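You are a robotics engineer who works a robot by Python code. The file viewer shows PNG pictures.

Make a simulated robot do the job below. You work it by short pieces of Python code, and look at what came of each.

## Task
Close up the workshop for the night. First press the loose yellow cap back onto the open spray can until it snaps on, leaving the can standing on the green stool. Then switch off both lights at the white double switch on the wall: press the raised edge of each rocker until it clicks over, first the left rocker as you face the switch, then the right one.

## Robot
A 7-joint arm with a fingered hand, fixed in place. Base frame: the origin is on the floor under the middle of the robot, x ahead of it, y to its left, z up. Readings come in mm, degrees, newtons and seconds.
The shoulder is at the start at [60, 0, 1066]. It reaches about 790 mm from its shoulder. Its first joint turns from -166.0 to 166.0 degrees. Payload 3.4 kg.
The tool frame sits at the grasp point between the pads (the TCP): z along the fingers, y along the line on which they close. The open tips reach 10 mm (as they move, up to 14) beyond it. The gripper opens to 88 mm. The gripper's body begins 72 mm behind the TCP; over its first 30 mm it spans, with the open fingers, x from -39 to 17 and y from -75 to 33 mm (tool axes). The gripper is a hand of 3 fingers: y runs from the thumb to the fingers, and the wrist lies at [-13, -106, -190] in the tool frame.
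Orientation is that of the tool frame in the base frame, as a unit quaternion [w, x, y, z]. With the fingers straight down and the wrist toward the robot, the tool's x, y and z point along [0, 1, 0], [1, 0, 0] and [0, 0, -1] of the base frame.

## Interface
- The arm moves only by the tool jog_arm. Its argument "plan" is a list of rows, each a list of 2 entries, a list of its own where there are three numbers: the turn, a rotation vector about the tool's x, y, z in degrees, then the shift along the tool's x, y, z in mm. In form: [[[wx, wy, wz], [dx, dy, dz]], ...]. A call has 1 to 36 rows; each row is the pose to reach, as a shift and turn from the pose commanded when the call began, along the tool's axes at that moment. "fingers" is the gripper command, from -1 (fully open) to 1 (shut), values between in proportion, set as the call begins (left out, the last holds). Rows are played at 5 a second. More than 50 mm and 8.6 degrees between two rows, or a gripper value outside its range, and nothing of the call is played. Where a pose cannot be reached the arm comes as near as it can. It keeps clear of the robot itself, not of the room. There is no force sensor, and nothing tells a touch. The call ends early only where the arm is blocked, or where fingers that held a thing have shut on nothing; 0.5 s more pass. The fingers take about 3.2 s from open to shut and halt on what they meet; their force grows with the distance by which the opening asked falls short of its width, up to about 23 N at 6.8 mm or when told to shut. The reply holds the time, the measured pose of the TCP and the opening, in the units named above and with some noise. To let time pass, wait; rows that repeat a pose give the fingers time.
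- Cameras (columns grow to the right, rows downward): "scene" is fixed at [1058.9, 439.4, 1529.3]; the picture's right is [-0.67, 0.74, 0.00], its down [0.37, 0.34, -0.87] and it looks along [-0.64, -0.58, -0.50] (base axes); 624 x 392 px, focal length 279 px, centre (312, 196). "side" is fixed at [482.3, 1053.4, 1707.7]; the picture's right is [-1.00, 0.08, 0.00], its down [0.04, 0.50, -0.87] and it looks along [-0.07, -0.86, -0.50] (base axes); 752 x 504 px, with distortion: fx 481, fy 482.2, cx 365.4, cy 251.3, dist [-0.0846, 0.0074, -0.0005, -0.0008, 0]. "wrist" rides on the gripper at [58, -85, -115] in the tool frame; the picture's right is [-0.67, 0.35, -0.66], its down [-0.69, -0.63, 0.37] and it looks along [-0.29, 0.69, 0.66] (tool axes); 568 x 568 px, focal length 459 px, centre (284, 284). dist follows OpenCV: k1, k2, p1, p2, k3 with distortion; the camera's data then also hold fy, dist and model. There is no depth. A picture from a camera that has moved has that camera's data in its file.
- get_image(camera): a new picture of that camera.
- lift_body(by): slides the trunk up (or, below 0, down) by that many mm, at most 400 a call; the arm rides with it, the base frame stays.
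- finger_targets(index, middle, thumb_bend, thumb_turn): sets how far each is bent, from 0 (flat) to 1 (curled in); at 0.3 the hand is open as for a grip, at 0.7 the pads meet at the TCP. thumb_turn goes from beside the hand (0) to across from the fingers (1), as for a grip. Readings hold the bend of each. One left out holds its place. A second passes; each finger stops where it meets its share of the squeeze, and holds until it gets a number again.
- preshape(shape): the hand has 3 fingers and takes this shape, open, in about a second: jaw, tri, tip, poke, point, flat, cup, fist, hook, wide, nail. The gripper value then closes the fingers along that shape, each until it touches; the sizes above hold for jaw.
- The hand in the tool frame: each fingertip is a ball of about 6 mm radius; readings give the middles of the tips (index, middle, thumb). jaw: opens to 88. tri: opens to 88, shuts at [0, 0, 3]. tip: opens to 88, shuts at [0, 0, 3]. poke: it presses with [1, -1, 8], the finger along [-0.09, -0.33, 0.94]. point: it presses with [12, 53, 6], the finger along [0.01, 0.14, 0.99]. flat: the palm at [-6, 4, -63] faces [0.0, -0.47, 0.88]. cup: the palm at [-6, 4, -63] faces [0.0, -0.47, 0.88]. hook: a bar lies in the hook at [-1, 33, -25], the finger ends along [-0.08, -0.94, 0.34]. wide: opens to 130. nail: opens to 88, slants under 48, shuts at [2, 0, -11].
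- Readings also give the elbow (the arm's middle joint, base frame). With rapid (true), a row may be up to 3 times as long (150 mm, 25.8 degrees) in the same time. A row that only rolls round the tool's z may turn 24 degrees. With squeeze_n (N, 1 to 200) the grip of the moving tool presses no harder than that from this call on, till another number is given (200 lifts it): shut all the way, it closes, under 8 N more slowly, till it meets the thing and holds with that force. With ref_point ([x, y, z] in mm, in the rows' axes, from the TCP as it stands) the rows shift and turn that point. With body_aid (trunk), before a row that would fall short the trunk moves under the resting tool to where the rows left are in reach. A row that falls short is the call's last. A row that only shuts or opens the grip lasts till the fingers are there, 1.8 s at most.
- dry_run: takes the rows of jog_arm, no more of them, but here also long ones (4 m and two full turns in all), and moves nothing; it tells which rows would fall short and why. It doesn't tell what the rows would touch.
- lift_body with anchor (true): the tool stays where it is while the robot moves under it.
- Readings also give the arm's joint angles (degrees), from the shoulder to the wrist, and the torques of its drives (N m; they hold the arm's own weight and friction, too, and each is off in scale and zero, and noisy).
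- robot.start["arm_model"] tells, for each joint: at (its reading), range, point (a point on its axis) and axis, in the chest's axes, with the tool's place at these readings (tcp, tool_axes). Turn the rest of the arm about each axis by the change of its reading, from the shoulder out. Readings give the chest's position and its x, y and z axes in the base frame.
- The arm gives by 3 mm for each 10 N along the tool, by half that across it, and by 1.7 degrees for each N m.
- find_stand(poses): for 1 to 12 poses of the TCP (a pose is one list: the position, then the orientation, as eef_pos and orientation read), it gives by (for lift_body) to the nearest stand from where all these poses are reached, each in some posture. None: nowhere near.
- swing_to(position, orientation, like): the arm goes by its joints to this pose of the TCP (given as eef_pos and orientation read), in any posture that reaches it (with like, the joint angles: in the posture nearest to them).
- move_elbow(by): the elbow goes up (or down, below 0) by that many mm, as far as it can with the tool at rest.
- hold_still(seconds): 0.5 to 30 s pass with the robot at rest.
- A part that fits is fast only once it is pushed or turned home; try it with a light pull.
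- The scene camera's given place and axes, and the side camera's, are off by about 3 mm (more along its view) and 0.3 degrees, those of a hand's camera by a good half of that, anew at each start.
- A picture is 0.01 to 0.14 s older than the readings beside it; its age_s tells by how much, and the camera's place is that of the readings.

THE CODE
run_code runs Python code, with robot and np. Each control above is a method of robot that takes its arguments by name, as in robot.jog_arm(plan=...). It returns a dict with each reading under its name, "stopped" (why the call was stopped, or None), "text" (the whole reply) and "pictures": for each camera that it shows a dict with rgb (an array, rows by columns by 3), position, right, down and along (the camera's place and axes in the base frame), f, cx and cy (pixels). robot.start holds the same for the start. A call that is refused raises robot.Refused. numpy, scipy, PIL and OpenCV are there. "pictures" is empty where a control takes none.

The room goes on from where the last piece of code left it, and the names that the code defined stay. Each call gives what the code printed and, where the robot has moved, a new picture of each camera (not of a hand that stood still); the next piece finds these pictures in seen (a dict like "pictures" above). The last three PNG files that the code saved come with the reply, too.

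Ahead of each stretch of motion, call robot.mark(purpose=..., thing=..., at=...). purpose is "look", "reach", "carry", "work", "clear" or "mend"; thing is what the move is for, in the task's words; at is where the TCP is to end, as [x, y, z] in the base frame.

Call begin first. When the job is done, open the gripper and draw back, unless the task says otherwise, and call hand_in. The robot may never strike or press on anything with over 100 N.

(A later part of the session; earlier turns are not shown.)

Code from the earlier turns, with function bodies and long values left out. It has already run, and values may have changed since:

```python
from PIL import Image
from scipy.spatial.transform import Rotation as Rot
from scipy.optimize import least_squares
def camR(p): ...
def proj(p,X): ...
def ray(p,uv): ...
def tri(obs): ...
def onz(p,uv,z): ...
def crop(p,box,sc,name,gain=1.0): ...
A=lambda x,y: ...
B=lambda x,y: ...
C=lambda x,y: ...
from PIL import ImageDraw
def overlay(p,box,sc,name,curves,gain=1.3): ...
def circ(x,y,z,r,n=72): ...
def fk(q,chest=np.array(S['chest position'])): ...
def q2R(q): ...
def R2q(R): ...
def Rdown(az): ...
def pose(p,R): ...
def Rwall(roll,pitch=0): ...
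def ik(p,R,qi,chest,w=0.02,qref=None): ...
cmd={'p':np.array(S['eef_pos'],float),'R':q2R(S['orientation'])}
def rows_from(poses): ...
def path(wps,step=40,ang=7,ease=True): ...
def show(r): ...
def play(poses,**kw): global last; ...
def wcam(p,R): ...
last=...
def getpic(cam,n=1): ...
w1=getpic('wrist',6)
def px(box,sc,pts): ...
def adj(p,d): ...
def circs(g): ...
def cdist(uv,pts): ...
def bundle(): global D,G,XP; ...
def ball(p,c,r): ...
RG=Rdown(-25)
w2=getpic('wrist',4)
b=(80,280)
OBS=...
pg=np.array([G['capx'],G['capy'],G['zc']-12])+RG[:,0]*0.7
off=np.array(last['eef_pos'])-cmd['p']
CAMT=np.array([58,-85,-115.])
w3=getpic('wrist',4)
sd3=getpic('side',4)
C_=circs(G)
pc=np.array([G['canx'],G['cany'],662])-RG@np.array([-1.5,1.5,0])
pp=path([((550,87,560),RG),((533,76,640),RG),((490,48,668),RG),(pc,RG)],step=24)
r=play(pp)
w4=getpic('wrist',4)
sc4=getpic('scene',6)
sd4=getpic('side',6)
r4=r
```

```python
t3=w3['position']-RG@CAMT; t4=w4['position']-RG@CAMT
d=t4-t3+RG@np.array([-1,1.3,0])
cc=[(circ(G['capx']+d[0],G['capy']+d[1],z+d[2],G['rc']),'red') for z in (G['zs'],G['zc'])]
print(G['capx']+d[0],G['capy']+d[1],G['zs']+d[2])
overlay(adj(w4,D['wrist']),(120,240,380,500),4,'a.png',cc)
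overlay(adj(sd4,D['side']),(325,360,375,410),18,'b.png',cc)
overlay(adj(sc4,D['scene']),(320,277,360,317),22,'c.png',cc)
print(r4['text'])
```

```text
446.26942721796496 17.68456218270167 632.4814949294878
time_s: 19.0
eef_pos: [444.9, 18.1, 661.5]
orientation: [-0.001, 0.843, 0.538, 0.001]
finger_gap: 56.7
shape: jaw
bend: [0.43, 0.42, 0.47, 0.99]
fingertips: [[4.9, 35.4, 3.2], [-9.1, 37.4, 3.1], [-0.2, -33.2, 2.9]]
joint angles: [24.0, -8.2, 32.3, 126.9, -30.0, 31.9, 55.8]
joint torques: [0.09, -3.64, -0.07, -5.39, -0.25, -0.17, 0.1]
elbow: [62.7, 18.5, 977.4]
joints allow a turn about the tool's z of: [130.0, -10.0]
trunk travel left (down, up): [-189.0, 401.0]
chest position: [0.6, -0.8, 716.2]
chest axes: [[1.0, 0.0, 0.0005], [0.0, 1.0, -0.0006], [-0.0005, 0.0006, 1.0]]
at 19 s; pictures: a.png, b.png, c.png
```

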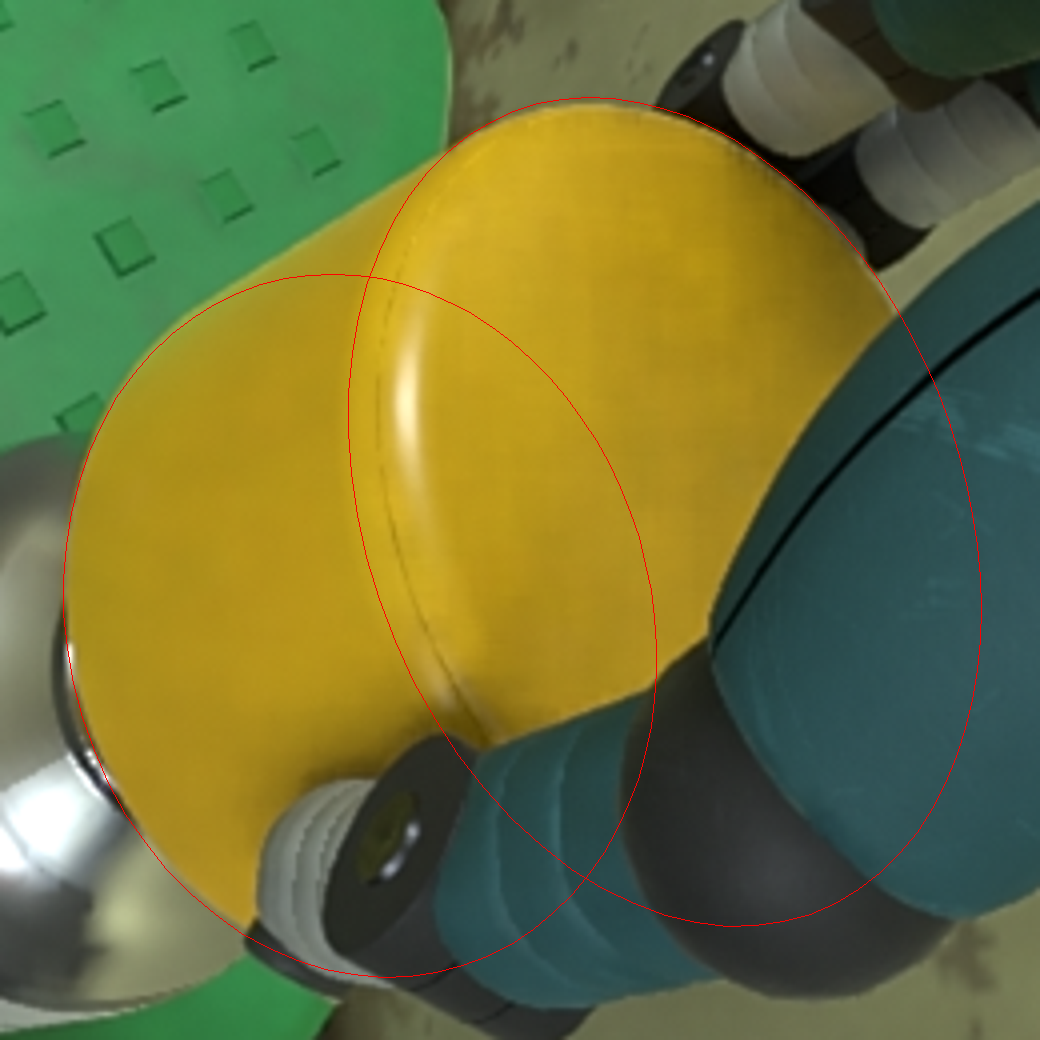

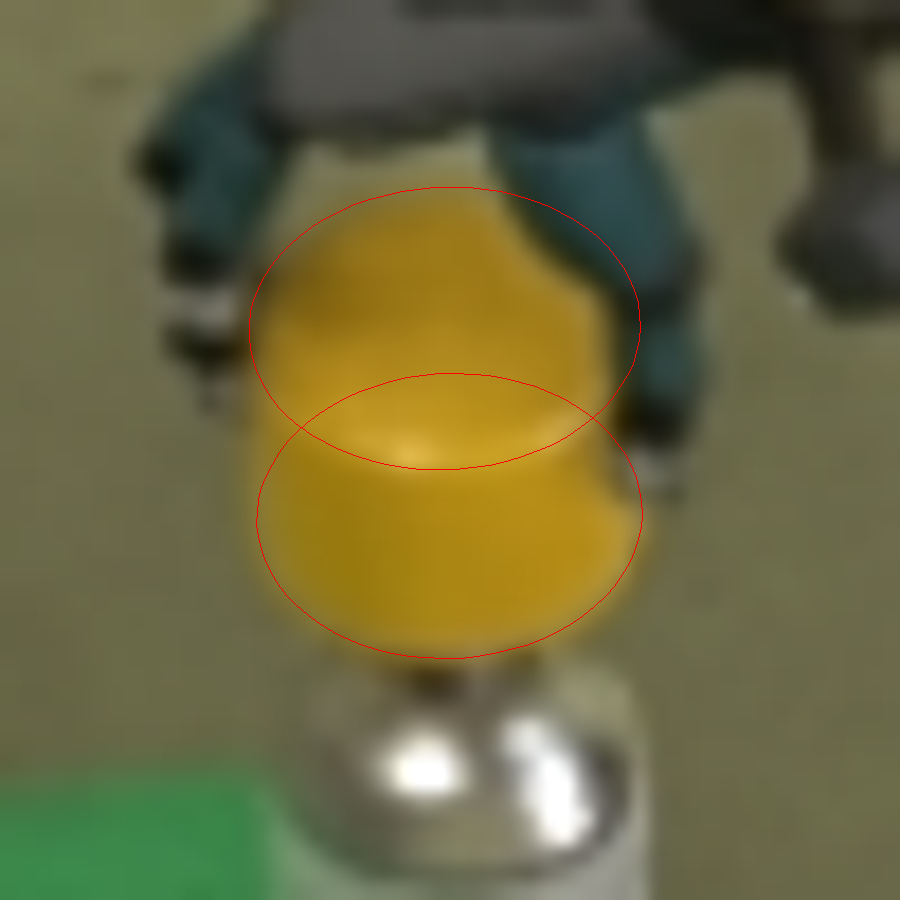

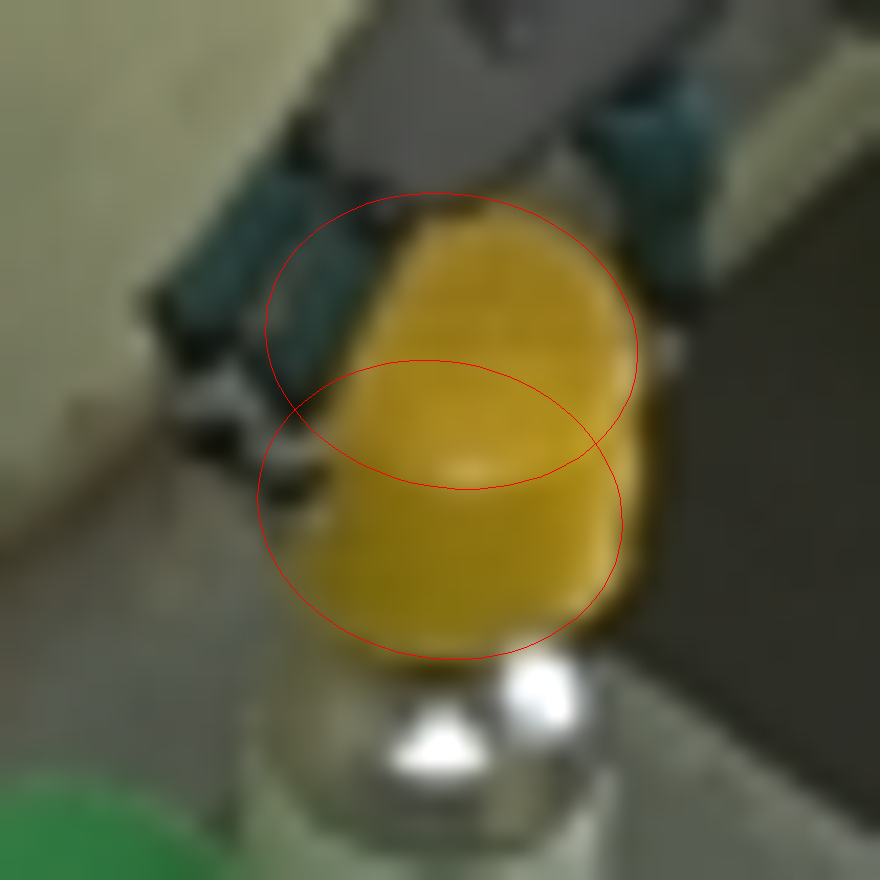

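```python
from scipy.ndimage import map_coordinates, gaussian_filter1d
from scipy.spatial import ConvexHull
def capmodel(c,tilt,r,h,fl,r2=None):
    r2=r if r2 is None else r2
    X=[circ(0,0,0,r,120)]+[circ(0,0,h-fl+fl*np.sin(a),r2-fl+fl*np.cos(a),120) for a in np.linspace(0,np.pi/2,7)]
    return np.concatenate(X)@Rot.from_rotvec(np.radians([tilt[0],tilt[1],0])).as_matrix().T+np.array(c)
def hull(p,X):
    uv=proj(p,X); v=ConvexHull(uv).vertices; return uv[np.append(v,v[0])]
def edges_yellow(p,H,step=4,rng=6):
    im=p['rgb']; s=np.concatenate([[0],np.cumsum(np.hypot(*np.diff(H,axis=0).T))]); out=[]
    for t in np.arange(1,s[-1]-1,step):
        P=lambda t:np.array([np.interp(t,s,H[:,0]),np.interp(t,s,H[:,1])])
        q=P(t); d=P(t+1)-P(t-1); d/=np.linalg.norm(d); n=np.array([d[1],-d[0]])
        k=np.arange(-rng,rng+.01,.25); L=q+k[:,None]*n
        if L.min()<1 or L.max()>566: continue
        c=np.stack([map_coordinates(im[...,j],[L[:,1]-.5,L[:,0]-.5],order=1) for j in range(3)],1)
        y=(c[:,0]-c[:,2])/(c.sum(1)+1)
        if y[:4].mean()<0.38 or y[-4:].mean()>0.2: continue
        v=c[:,0]-c[:,2]; a,b=v[:6].mean(),v[-6:].mean(); m=(a+b)/2
        i=np.argmax(v<m); e=k[i-1]+.25*(v[i-1]-m)/(v[i-1]-v[i]); out.append(q+e*n)
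    return np.array(out)
W1,W2,W4=[adj(w,D['wrist']) for w in (w1,w2,w4)]
M0=capmodel((G['capx'],G['capy'],450),(0,0),32.2,45,3)
E1=edges_yellow(W1,hull(W1,M0));E2=edges_yellow(W2,hull(W2,M0))
def f(x):
    M=capmodel((x[0],x[1],450.5),(0,0),x[2],x[3],x[4])
    return np.concatenate([cdist(hull(W1,M+[x[5],x[6],0]),E1),cdist(hull(W2,M),E2),[(x[4]-3.5)/2,x[5]/2,x[6]/2]])
s=least_squares(f,[550,87,32.2,45,3,0,0],loss='soft_l1',f_scale=.5,diff_step=1e-5,x_scale=1);print(s.x,np.median(abs(s.fun)),len(E1),len(E2)); SH=s.x[2:5]
def fitcap(W,c0,verbose=True):
    E=edges_yellow(W,hull(W,capmodel(c0,(0,0),*SH)))
    f=lambda x:cdist(hull(W,capmodel(x[:3],x[3:],*SH)),E)
    s=least_squares(f,list(c0)+[0.01,0.01],loss='soft_l1',f_scale=.4)
    s2=least_squares(lambda x:f(np.r_[x,0,0]),list(c0),loss='soft_l1',f_scale=.4)
    print('cap 5dof',s.x,np.median(abs(s.fun)).round(2),'level',s2.x,np.median(abs(s2.fun)).round(2),len(E))
    return s.x,E
x4,E4=fitcap(W4,(446.3,17.7,632.5))
im=overlay(W4,(0,240,380,530),2.7,'a.png',[(circ(*C_[k]),'red') for k in ('sh','bot','hole')])
dr=ImageDraw.Draw(im)
for q in (E4-[0,240])*2.7: dr.ellipse([q[0]-1,q[1]-1,q[0]+1,q[1]+1],fill='blue')
im.save('a.png')
crop(w4,(0,335,190,525),5.4,'b.png',1.4)
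```

```text
[550.04  87.47  31.8   46.26   3.82  -0.27  -0.3 ] 0.053814821019926004 38 51
cap 5dof [447.19  17.52 630.92  -0.01  -0.5 ] 0.27 level [446.96  17.48 630.99] 0.31 82
at 19 s; pictures: a.png, b.png
```

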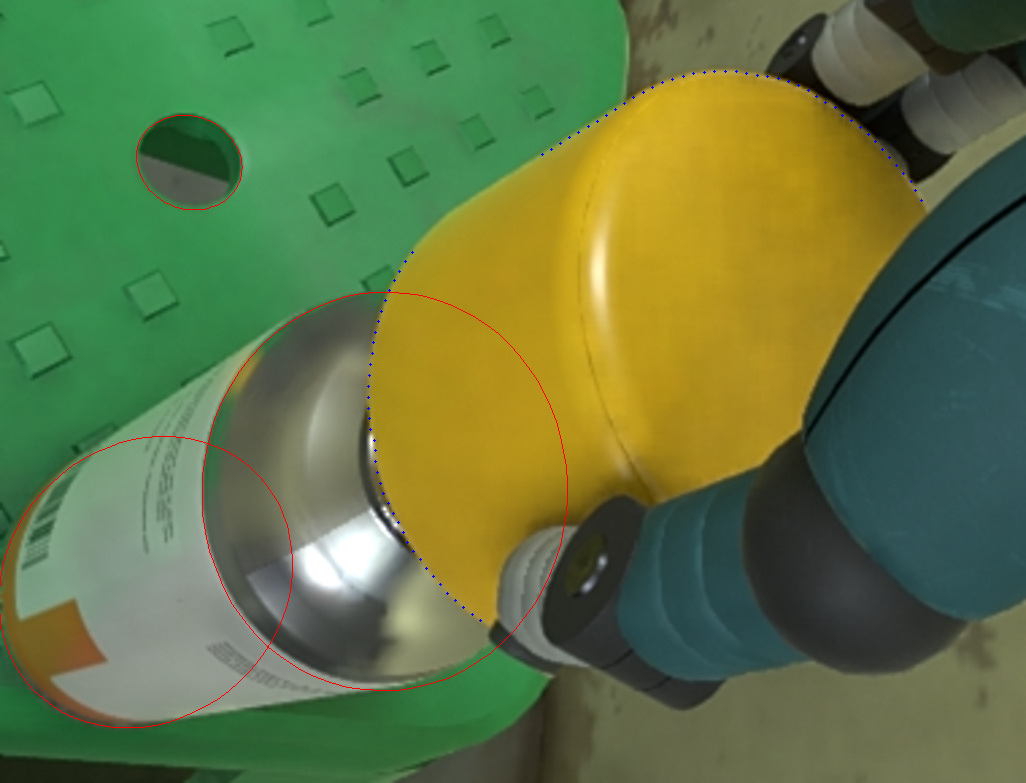

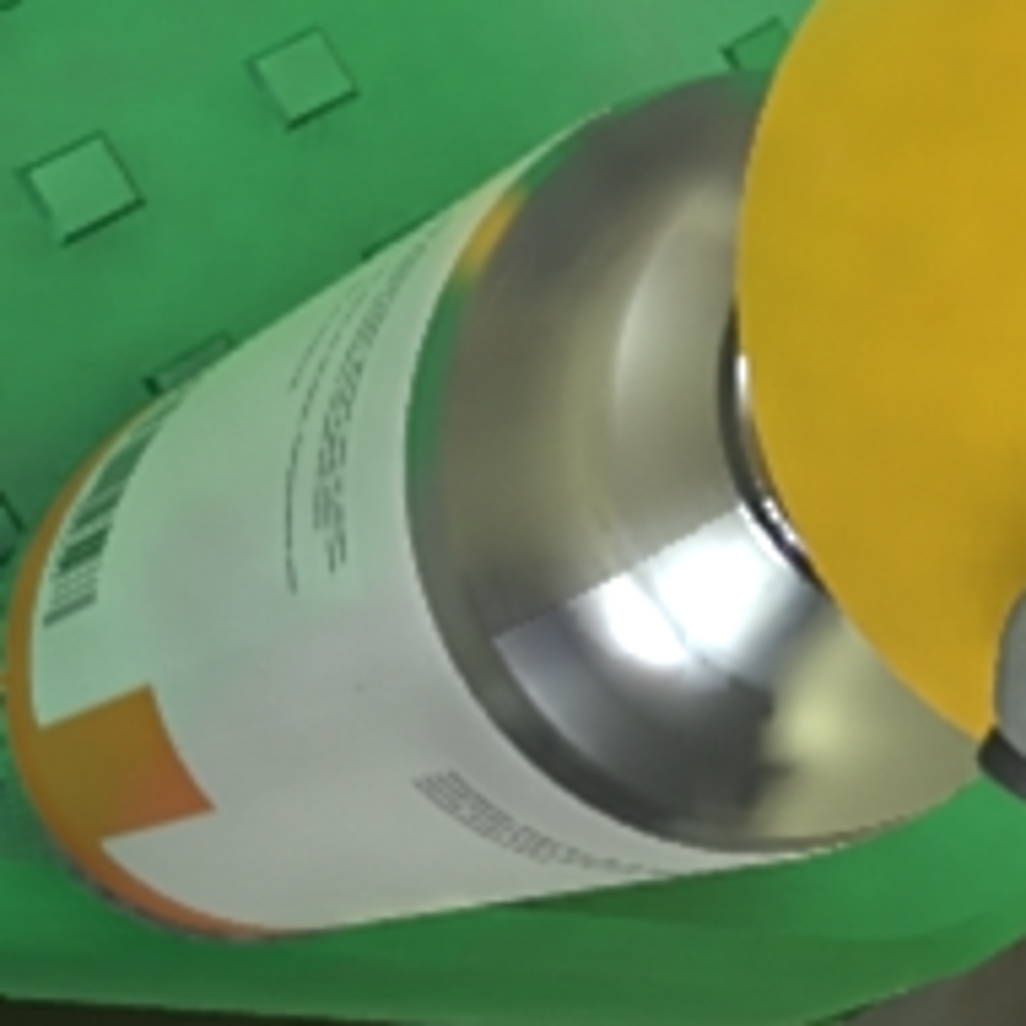

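```python
p5=cmd['p']+[-0.7,0.8,-42]
robot.mark(purpose='carry',thing='yellow cap',at=[float(v) for v in p5])
r=play(path([(p5,RG)],step=10))
w5=getpic('wrist',4); sc5=getpic('scene',6); sd5=getpic('side',6); r5=r
W5=adj(w5,D['wrist']); t5=w5['position']-RG@CAMT; print(t5,cmd['p'])
x5,E5=fitcap(W5,x4[:3]+t5-t4)
overlay(W5,(20,240,380,540),2.8,'a.png',[(circ(*C_[k]),'red') for k in ('sh','bot','hole')])
crop(sd5,(315,365,395,445),12,'b.png',1.4)
crop(sc5,(310,280,375,345),14,'c.png',1.4)
```

```text
{'stopped': None, 'time_s': 20.7, 'eef_pos': [443.6, 20.6, 620.1], 'orientation': [0.0, 0.843, 0.539, 0.0], 'finger_gap': 52.9, 'fingertips': [[5.4, 34.8, 2.7], [-7.9, 36.2, 3.0], [1.8, -34.9, 2.8]], 'bend': [0.44, 0.43, 0.5, 0.98], 'joint angles': [25.9, -2.9, 35.9, 131.1, -44.9, 26.9, 71.6], 'joint torques': [0.23, -4.1, 0.19, -4.5, -0.24, -0.19, 0.11], 'chest position': [0.7, -0.8, 716.2]}
[444.22  19.91 619.4 ] [444.48  20.96 620.  ]
cap 5dof [445.09  19.8  588.58   0.16  -0.59] 0.26 level [444.76  19.73 588.7 ] 0.29 84
at 21 s; pictures: scene, wrist, side, a.png, b.png, c.png
```

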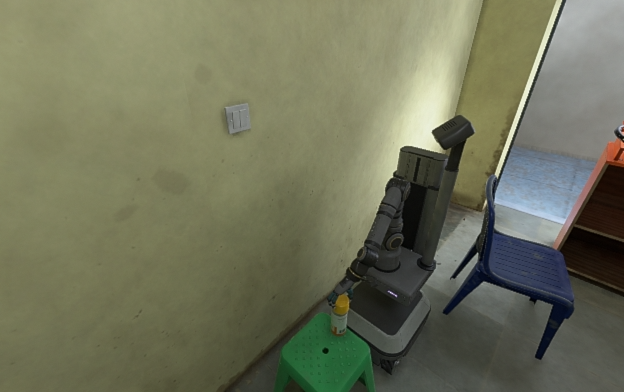

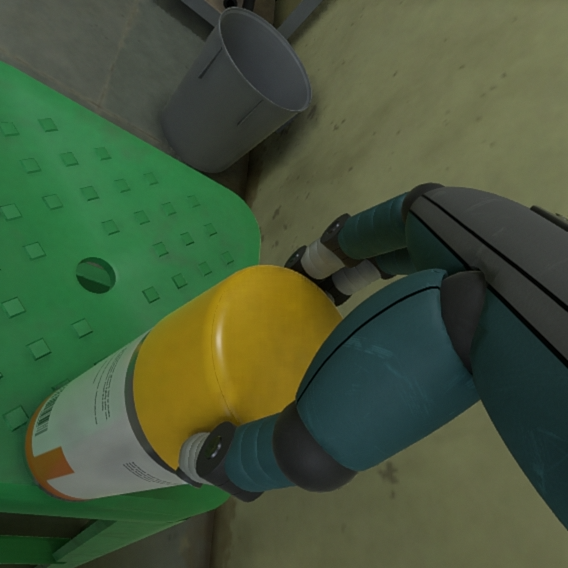

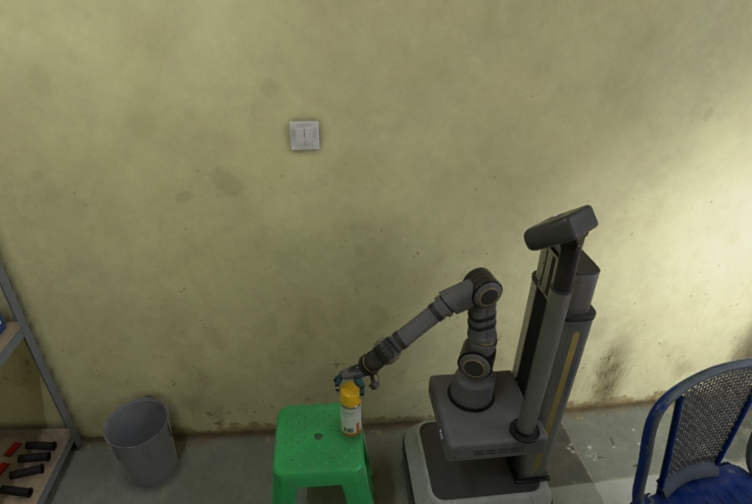

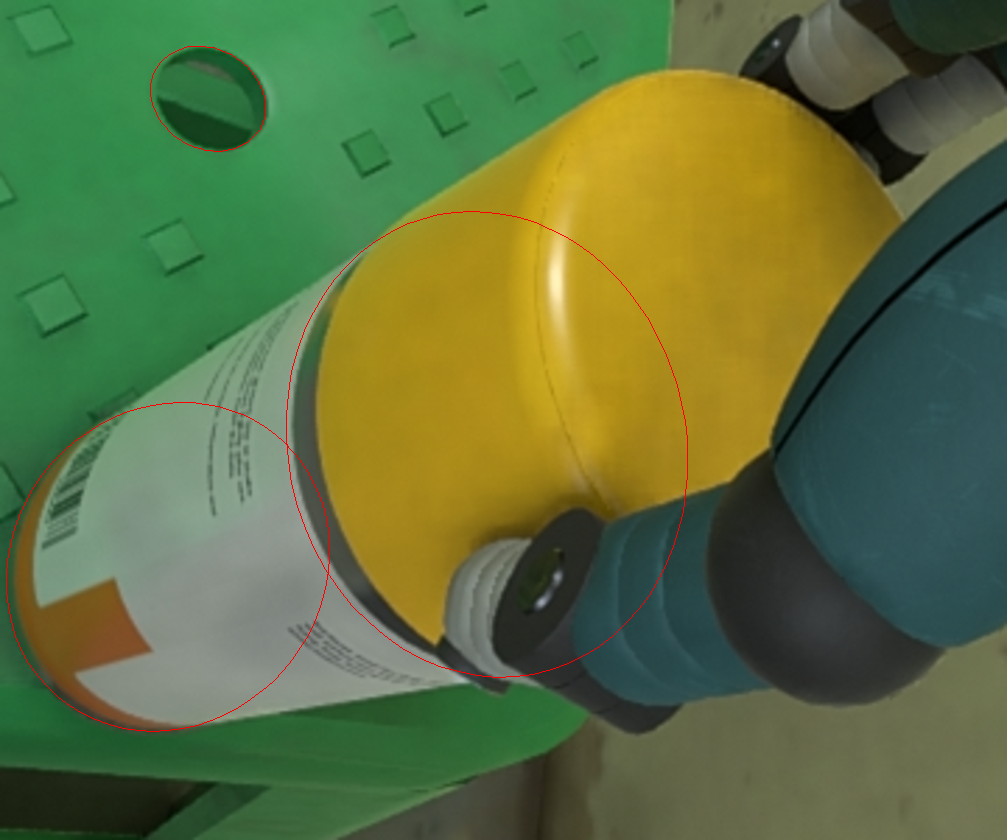

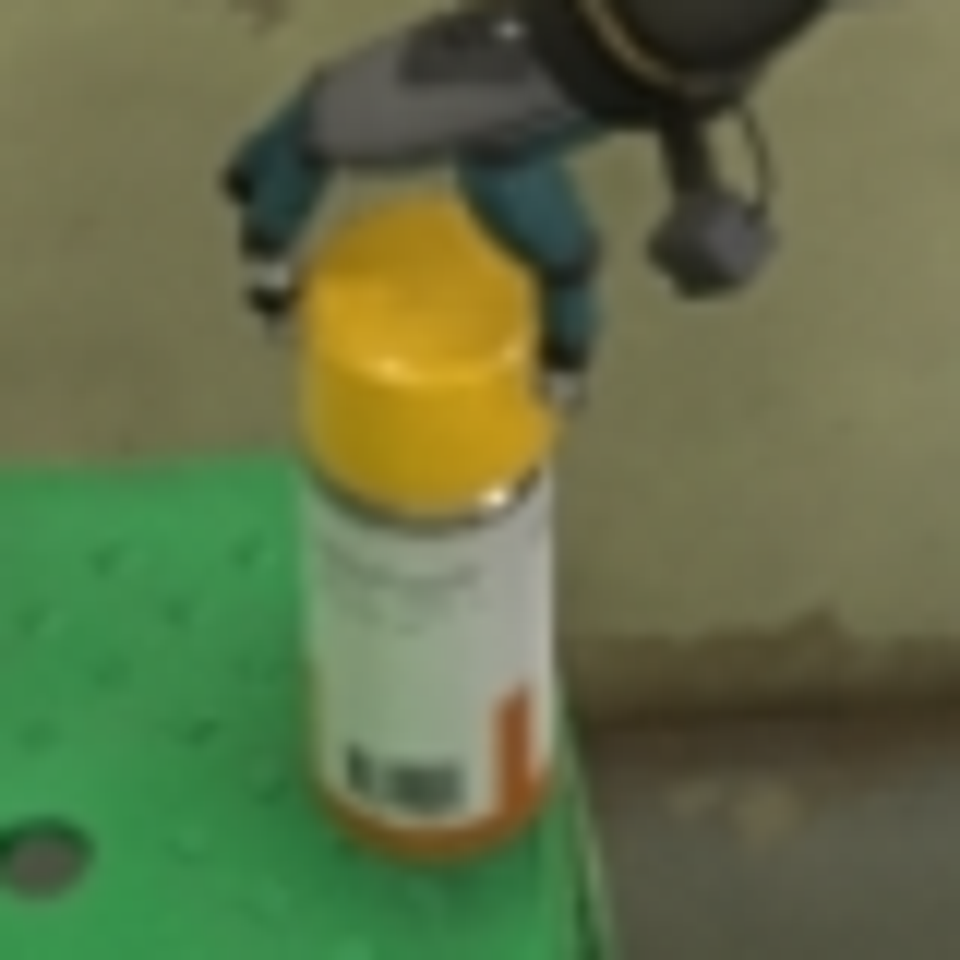

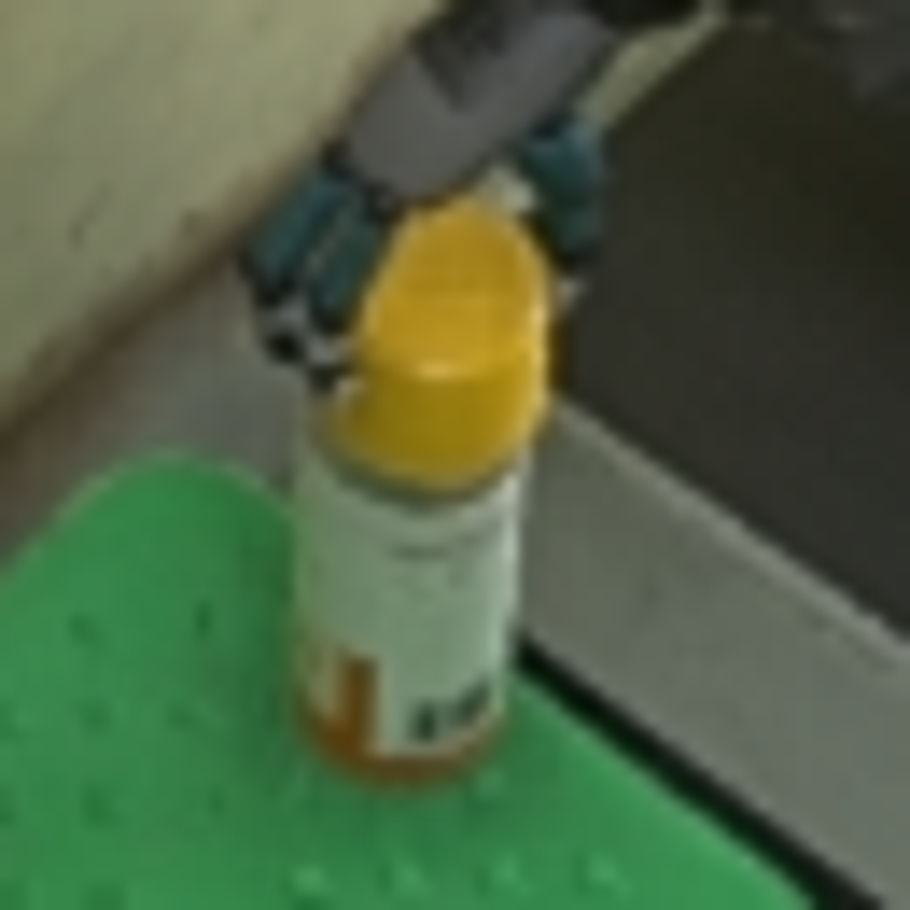

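```python
def edges_gen(p,H,feat,test,step=3,rng=5):
    im=p['rgb']; s=np.concatenate([[0],np.cumsum(np.hypot(*np.diff(H,axis=0).T))]); out=[]
    for t in np.arange(1,s[-1]-1,step):
        P=lambda t:np.array([np.interp(t,s,H[:,0]),np.interp(t,s,H[:,1])])
        q=P(t); d=P(t+1)-P(t-1); d/=np.linalg.norm(d); n=np.array([d[1],-d[0]])
        k=np.arange(-rng,rng+.01,.25); L=q+k[:,None]*n
        if L.min()<1 or L.max()>566: continue
        c=np.stack([map_coordinates(im[...,j],[L[:,1]-.5,L[:,0]-.5],order=1) for j in range(3)],1)
        if not test(c[:5].mean(0),c[-5:].mean(0)): continue
        v=feat(c); g=-np.gradient(gaussian_filter1d(v,2)); i=g.argmax()
        if 2<i<len(k)-3: out.append(q+k[i]*n)
    return np.array(out)
green=lambda c:c[1]>1.5*c[0] and c[1]>1.25*c[2]
yellow=lambda c:(c[0]-c[2])/(c.sum()+1)>0.3 and c[1]>0.68*c[0]
def fitcan(W,c0=(446,18,0)):
    mk=lambda x:np.concatenate([circ(x[0],x[1],G['zs']+x[2]+.7,G['r'],120),circ(x[0],x[1],G['zsh']+x[2],G['r'],120)])
    Es=edges_gen(W,hull(W,mk(c0)),lambda c:c[:,0],lambda a,b:green(b) and not green(a) and not yellow(a))
    Er=edges_gen(W,hull(W,circ(c0[0],c0[1],G['zsh']+c0[2],G['r'],120)),lambda c:-c[:,2],lambda a,b:b[2]>a[2]+20 and not green(b))
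    f=lambda x:np.concatenate([cdist(hull(W,mk(x)),Es),cdist(hull(W,circ(x[0],x[1],G['zsh']+x[2],G['r'],120)),Er)])
    s=least_squares(lambda x:f([x[0],x[1],c0[2]]),c0[:2],loss='soft_l1',f_scale=.4)
    s2=least_squares(f,np.array(c0)+.01,loss='soft_l1',f_scale=.4)
    print('can',s.x,np.median(abs(s.fun)).round(2),'3dof',s2.x,np.median(abs(s2.fun)).round(2),len(Es),len(Er)); return s.x
for W in (W1,W4,W5): fitcan(W)
```

```text
can [445.8   18.23] 0.31 3dof [445.56  18.71   1.66] 0.29 138 38
can [446.69  18.38] 0.28 3dof [446.66  18.44   0.21] 0.27 108 51
can [446.43  17.4 ] 0.34 3dof [446.22  17.76   1.03] 0.17 104 60
at 21 s; pictures: none, as the robot has not moved
```

```python
def Jv(q,ch):
    q=np.array(q,float); p=fk(q,ch)[0]
    return np.stack([(fk(q+np.eye(7)[i]*0.01,ch)[0]-p)/np.radians(0.01)/1000 for i in range(7)],1)
def force(r,ref):
    J=Jv(r['joint angles'],np.array(r['chest position']))
    return -np.linalg.lstsq(J.T,np.array(r['joint torques'])-np.array(ref['joint torques']),rcond=None)[0]
def check(xprev,tprev):
    w=getpic('wrist',3); W=adj(w,D['wrist']); t=w['position']-RG@CAMT; print('tcp',t,'cmd',cmd['p'],'F on hand',force(last,r5))
    x,E=fitcap(W,xprev[:3]+t-tprev)
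    try: fitcan(W)
    except Exception as e: print(e)
    overlay(W,(20,240,380,540),2.8,'a.png',[(circ(*C_[k]),'red') for k in ('bot','hole')])
    return x,t,w
p6=cmd['p']+[1.3,-1.9,-10]
robot.mark(purpose='carry',thing='yellow cap',at=[float(v) for v in p6])
r=play([(p6+[0,0,dz],RG) for dz in (8.5,6.5,4,2,0)]); r6=r
x6,t6,w6=check(x5,t5)
```

```text
{'stopped': None, 'time_s': 22.1, 'eef_pos': [446.2, 16.3, 611.1], 'orientation': [-0.001, 0.843, 0.538, 0.001], 'finger_gap': 54.6, 'fingertips': [[5.4, 34.8, 2.7], [-8.7, 35.7, 3.3], [1.0, -35.4, 3.5]], 'bend': [0.44, 0.43, 0.5, 0.99], 'joint angles': [26.2, -0.7, 35.9, 131.1, -49.3, 26.2, 75.3], 'joint torques': [0.71, -3.09, -0.21, -3.5, -0.12, 0.13, -0.01], 'chest position': [0.3, -0.7, 716.3]}
tcp [446.52  18.01 611.6 ] cmd [445.78  19.06 610.  ] F on hand [-0.38  1.13  3.15]
cap 5dof [446.5   17.52 581.43   0.35   0.5 ] 0.24 level [446.7   17.44 581.37] 0.22 70
can [446.29  17.07] 0.58 3dof [445.89  17.84   2.17] 0.22 112 61
at 22 s; pictures: scene, wrist, side, a.png
```

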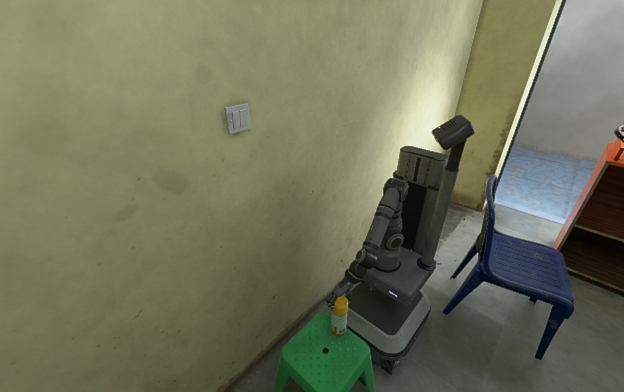

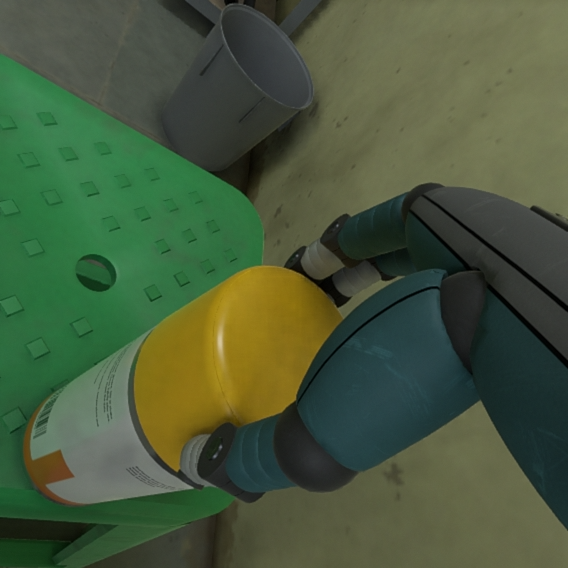

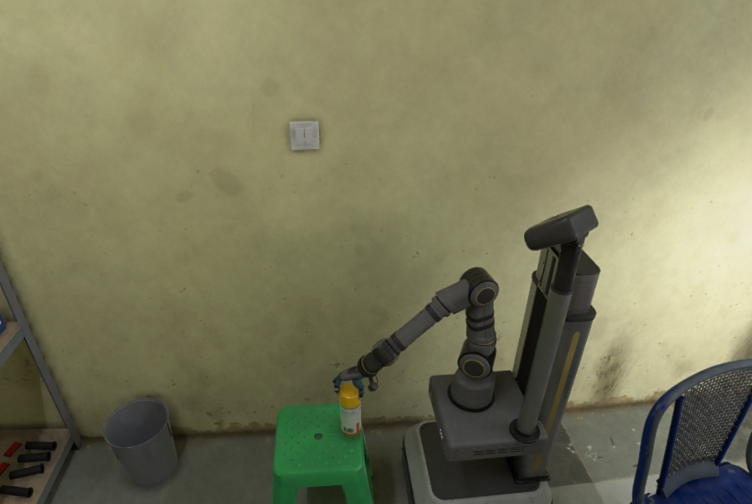

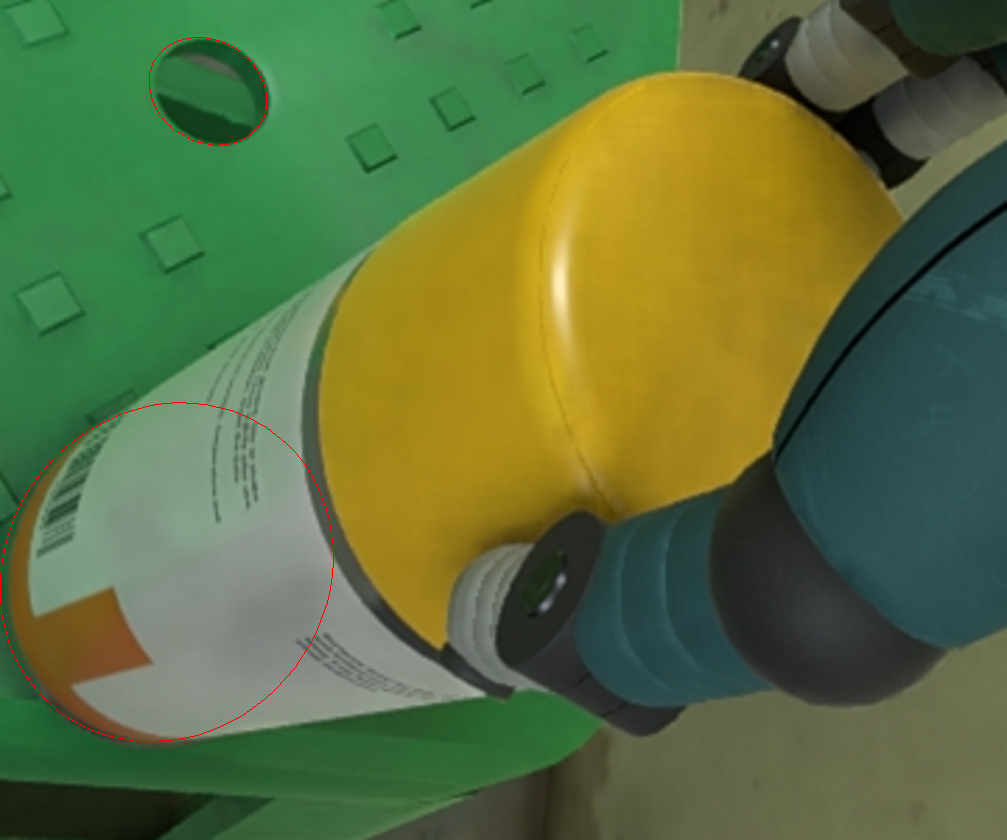

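```python
p7=cmd['p']+[0,0,-10]
robot.mark(purpose='work',thing='yellow cap',at=[float(v) for v in p7])
r=play([(p7+[0,0,dz],RG) for dz in (8,6,4,2,0)]); r7=r
x7,t7,w7=check(x6,t6)
```

```text
{'stopped': None, 'time_s': 23.7, 'eef_pos': [447.1, 19.3, 606.8], 'orientation': [0.002, 0.843, 0.537, 0.003], 'finger_gap': 54.7, 'fingertips': [[5.0, 33.9, 3.6], [-8.5, 35.2, 3.0], [-0.5, -35.5, 2.4]], 'bend': [0.44, 0.43, 0.49, 1.0], 'joint angles': [26.0, 0.2, 36.1, 131.2, -52.2, 26.1, 78.5], 'joint torques': [0.98, 3.42, -0.26, 3.84, 0.51, 0.27, -0.14], 'chest position': [-1.9, -0.2, 715.4]}
tcp [445.82  19.01 607.1 ] cmd [445.78  19.06 600.  ] F on hand [ 0.24  1.31 22.67]
cap 5dof [445.96  18.09 578.74   0.19  -0.53] 0.09 level [445.74  17.83 578.76] 0.07 21
can [445.77  17.33] 0.25 3dof [445.67  17.5    0.47] 0.24 107 59
at 24 s; pictures: scene, wrist, side, a.png
```

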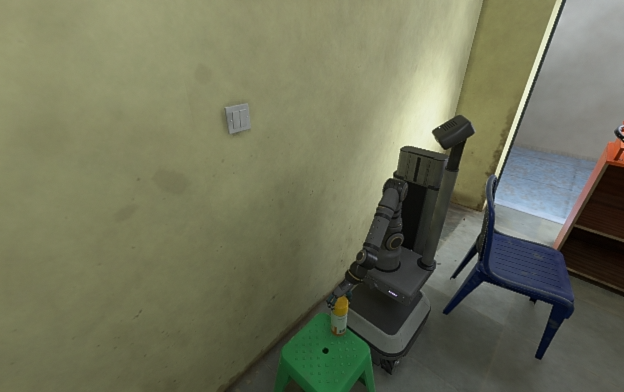

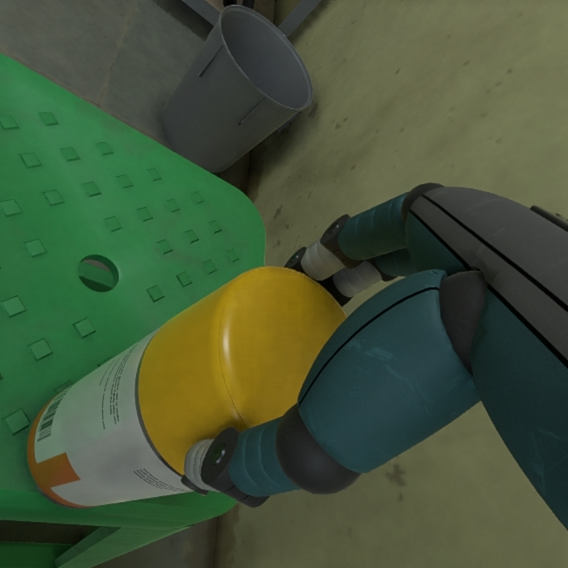

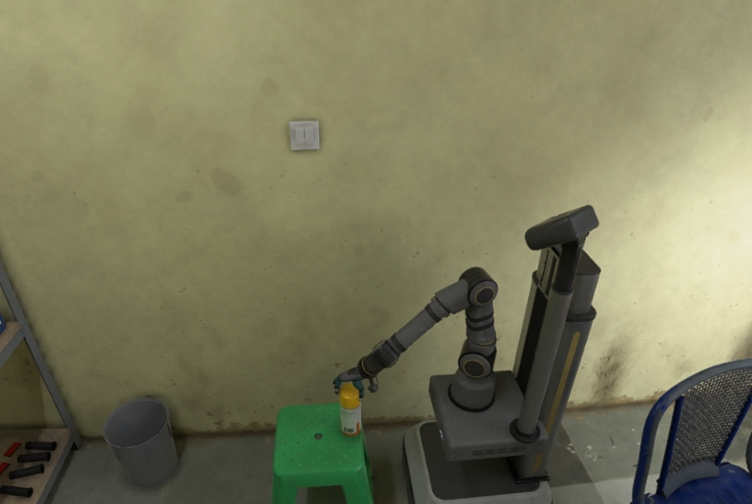

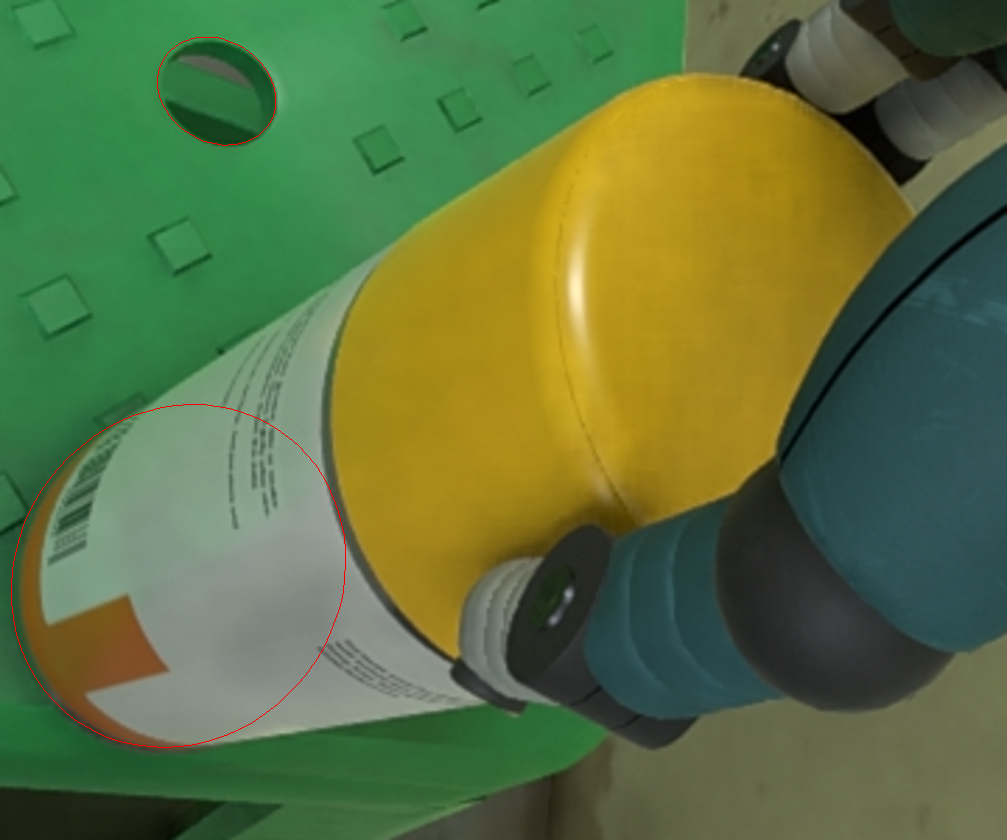

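```python
p8=cmd['p']+[0,0,-5]
robot.mark(purpose='work',thing='yellow cap',at=[float(v) for v in p8])
r=play([(p8+[0,0,dz],RG) for dz in (3.3,1.6,0)]); r8=r
x8,t8,w8=check(x7,t7)
ims=[crop(w,(120,320,200,480),6,'b.png',1.4) for w in (w6,w7,w8)]
o=Image.new('RGB',(480*3,960)); [o.paste(im,(480*i,0)) for i,im in enumerate(ims)]; o.save('b.png')
```

```text
{'stopped': None, 'time_s': 24.7, 'eef_pos': [446.9, 18.3, 606.5], 'orientation': [0.003, 0.844, 0.537, 0.005], 'finger_gap': 54.3, 'fingertips': [[5.0, 33.9, 3.6], [-8.5, 35.2, 3.0], [-0.5, -35.5, 2.4]], 'bend': [0.45, 0.44, 0.48, 1.0], 'joint angles': [25.9, 0.7, 36.1, 131.4, -54.0, 25.9, 80.2], 'joint torques': [0.37, 5.12, -0.24, 5.73, 0.66, 0.61, -0.15], 'chest position': [-2.1, -0.1, 715.4]}
tcp [446.92  18.91 604.7 ] cmd [445.78  19.06 595.  ] F on hand [ 1.91  0.64 26.8 ]
cap 5dof [447.09  17.77 578.5    0.2   -0.06] 0.1 level [447.04  17.67 578.48] 0.13 24
can [446.98  17.3 ] 0.27 3dof [446.91  17.42   0.32] 0.23 125 58
at 25 s; pictures: scene, wrist, side, a.png, b.png
```

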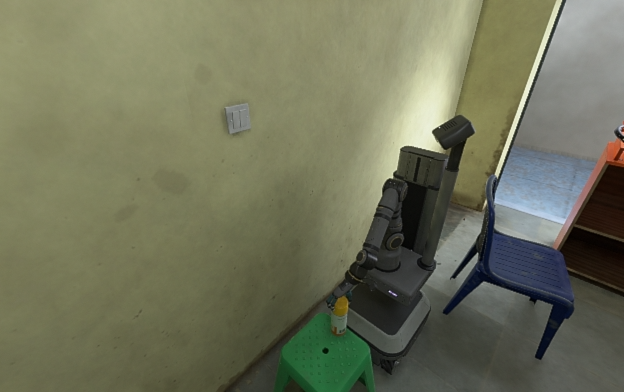

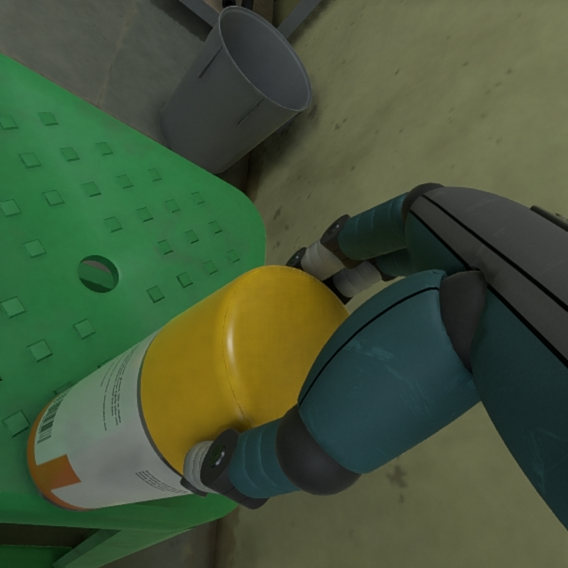

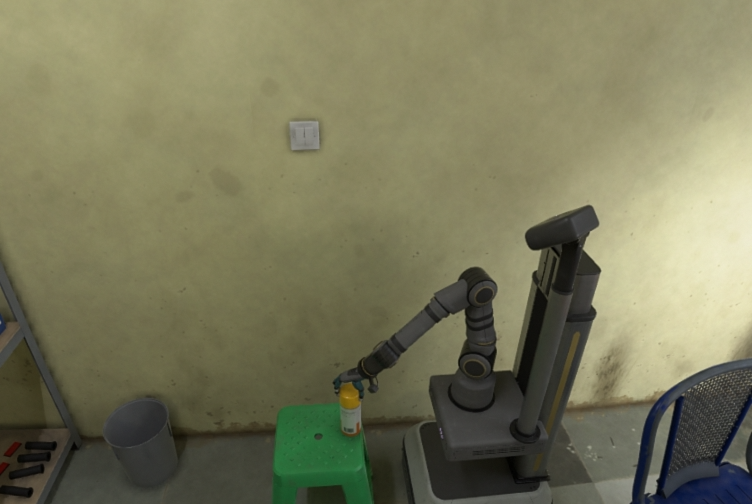

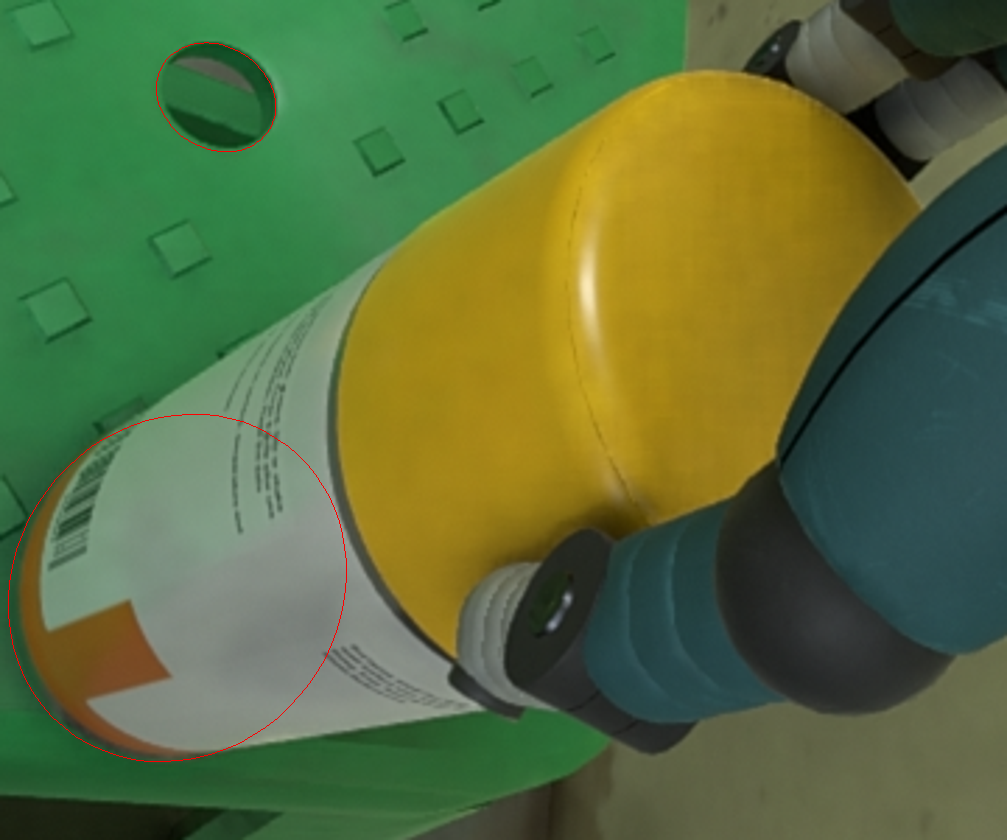

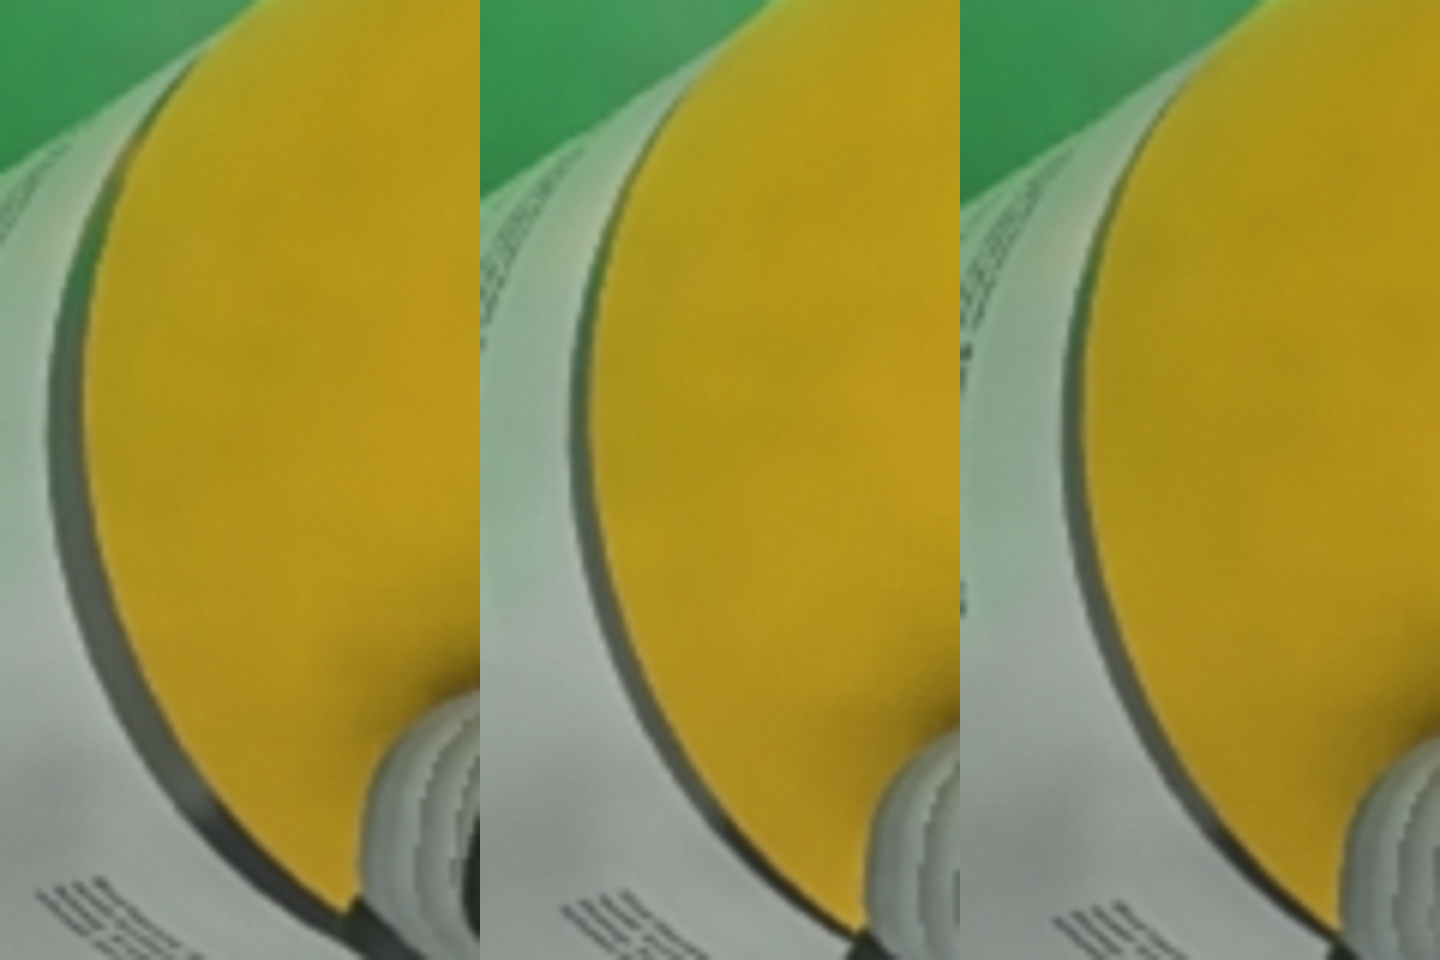

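```python
p9=np.array([cmd['p'][0],cmd['p'][1],611.5])
robot.mark(purpose='work',thing='yellow cap',at=[float(v) for v in p9])
r=play([(p9+[0,0,dz],RG) for dz in (-12,-8,-5,-2.5,0)]); r9=r
x9,t9,w9=check(x8,t8)
ims=[crop(w,(120,320,200,480),6,'b.png',1.4) for w in (w6,w8,w9)]
o=Image.new('RGB',(480*3,960)); [o.paste(im,(480*i,0)) for i,im in enumerate(ims)]; o.save('b.png')
```

```text
{'stopped': None, 'time_s': 26.2, 'eef_pos': [446.8, 17.0, 610.7], 'orientation': [0.0, 0.843, 0.538, 0.001], 'finger_gap': 54.7, 'fingertips': [[5.0, 33.9, 3.6], [-9.1, 36.3, 2.6], [-1.1, -34.7, 1.0]], 'bend': [0.44, 0.43, 0.48, 1.0], 'joint angles': [26.0, -1.1, 35.6, 131.2, -48.7, 26.1, 74.7], 'joint torques': [-0.2, -6.1, 0.41, -5.99, -0.23, -0.15, 0.06], 'chest position': [-0.9, 0.9, 714.5]}
tcp [445.12  17.01 610.8 ] cmd [445.78  19.06 611.5 ] F on hand [ 2.84 -0.74 -6.85]
cap 5dof [444.89  16.1  582.58   1.02  -0.07] 0.16 level [444.64  15.8  582.73] 0.18 52
can [445.98  15.93] 0.6 3dof [444.24  17.37   6.29] 0.34 26 16
at 26 s; pictures: scene, wrist, side, a.png, b.png
```

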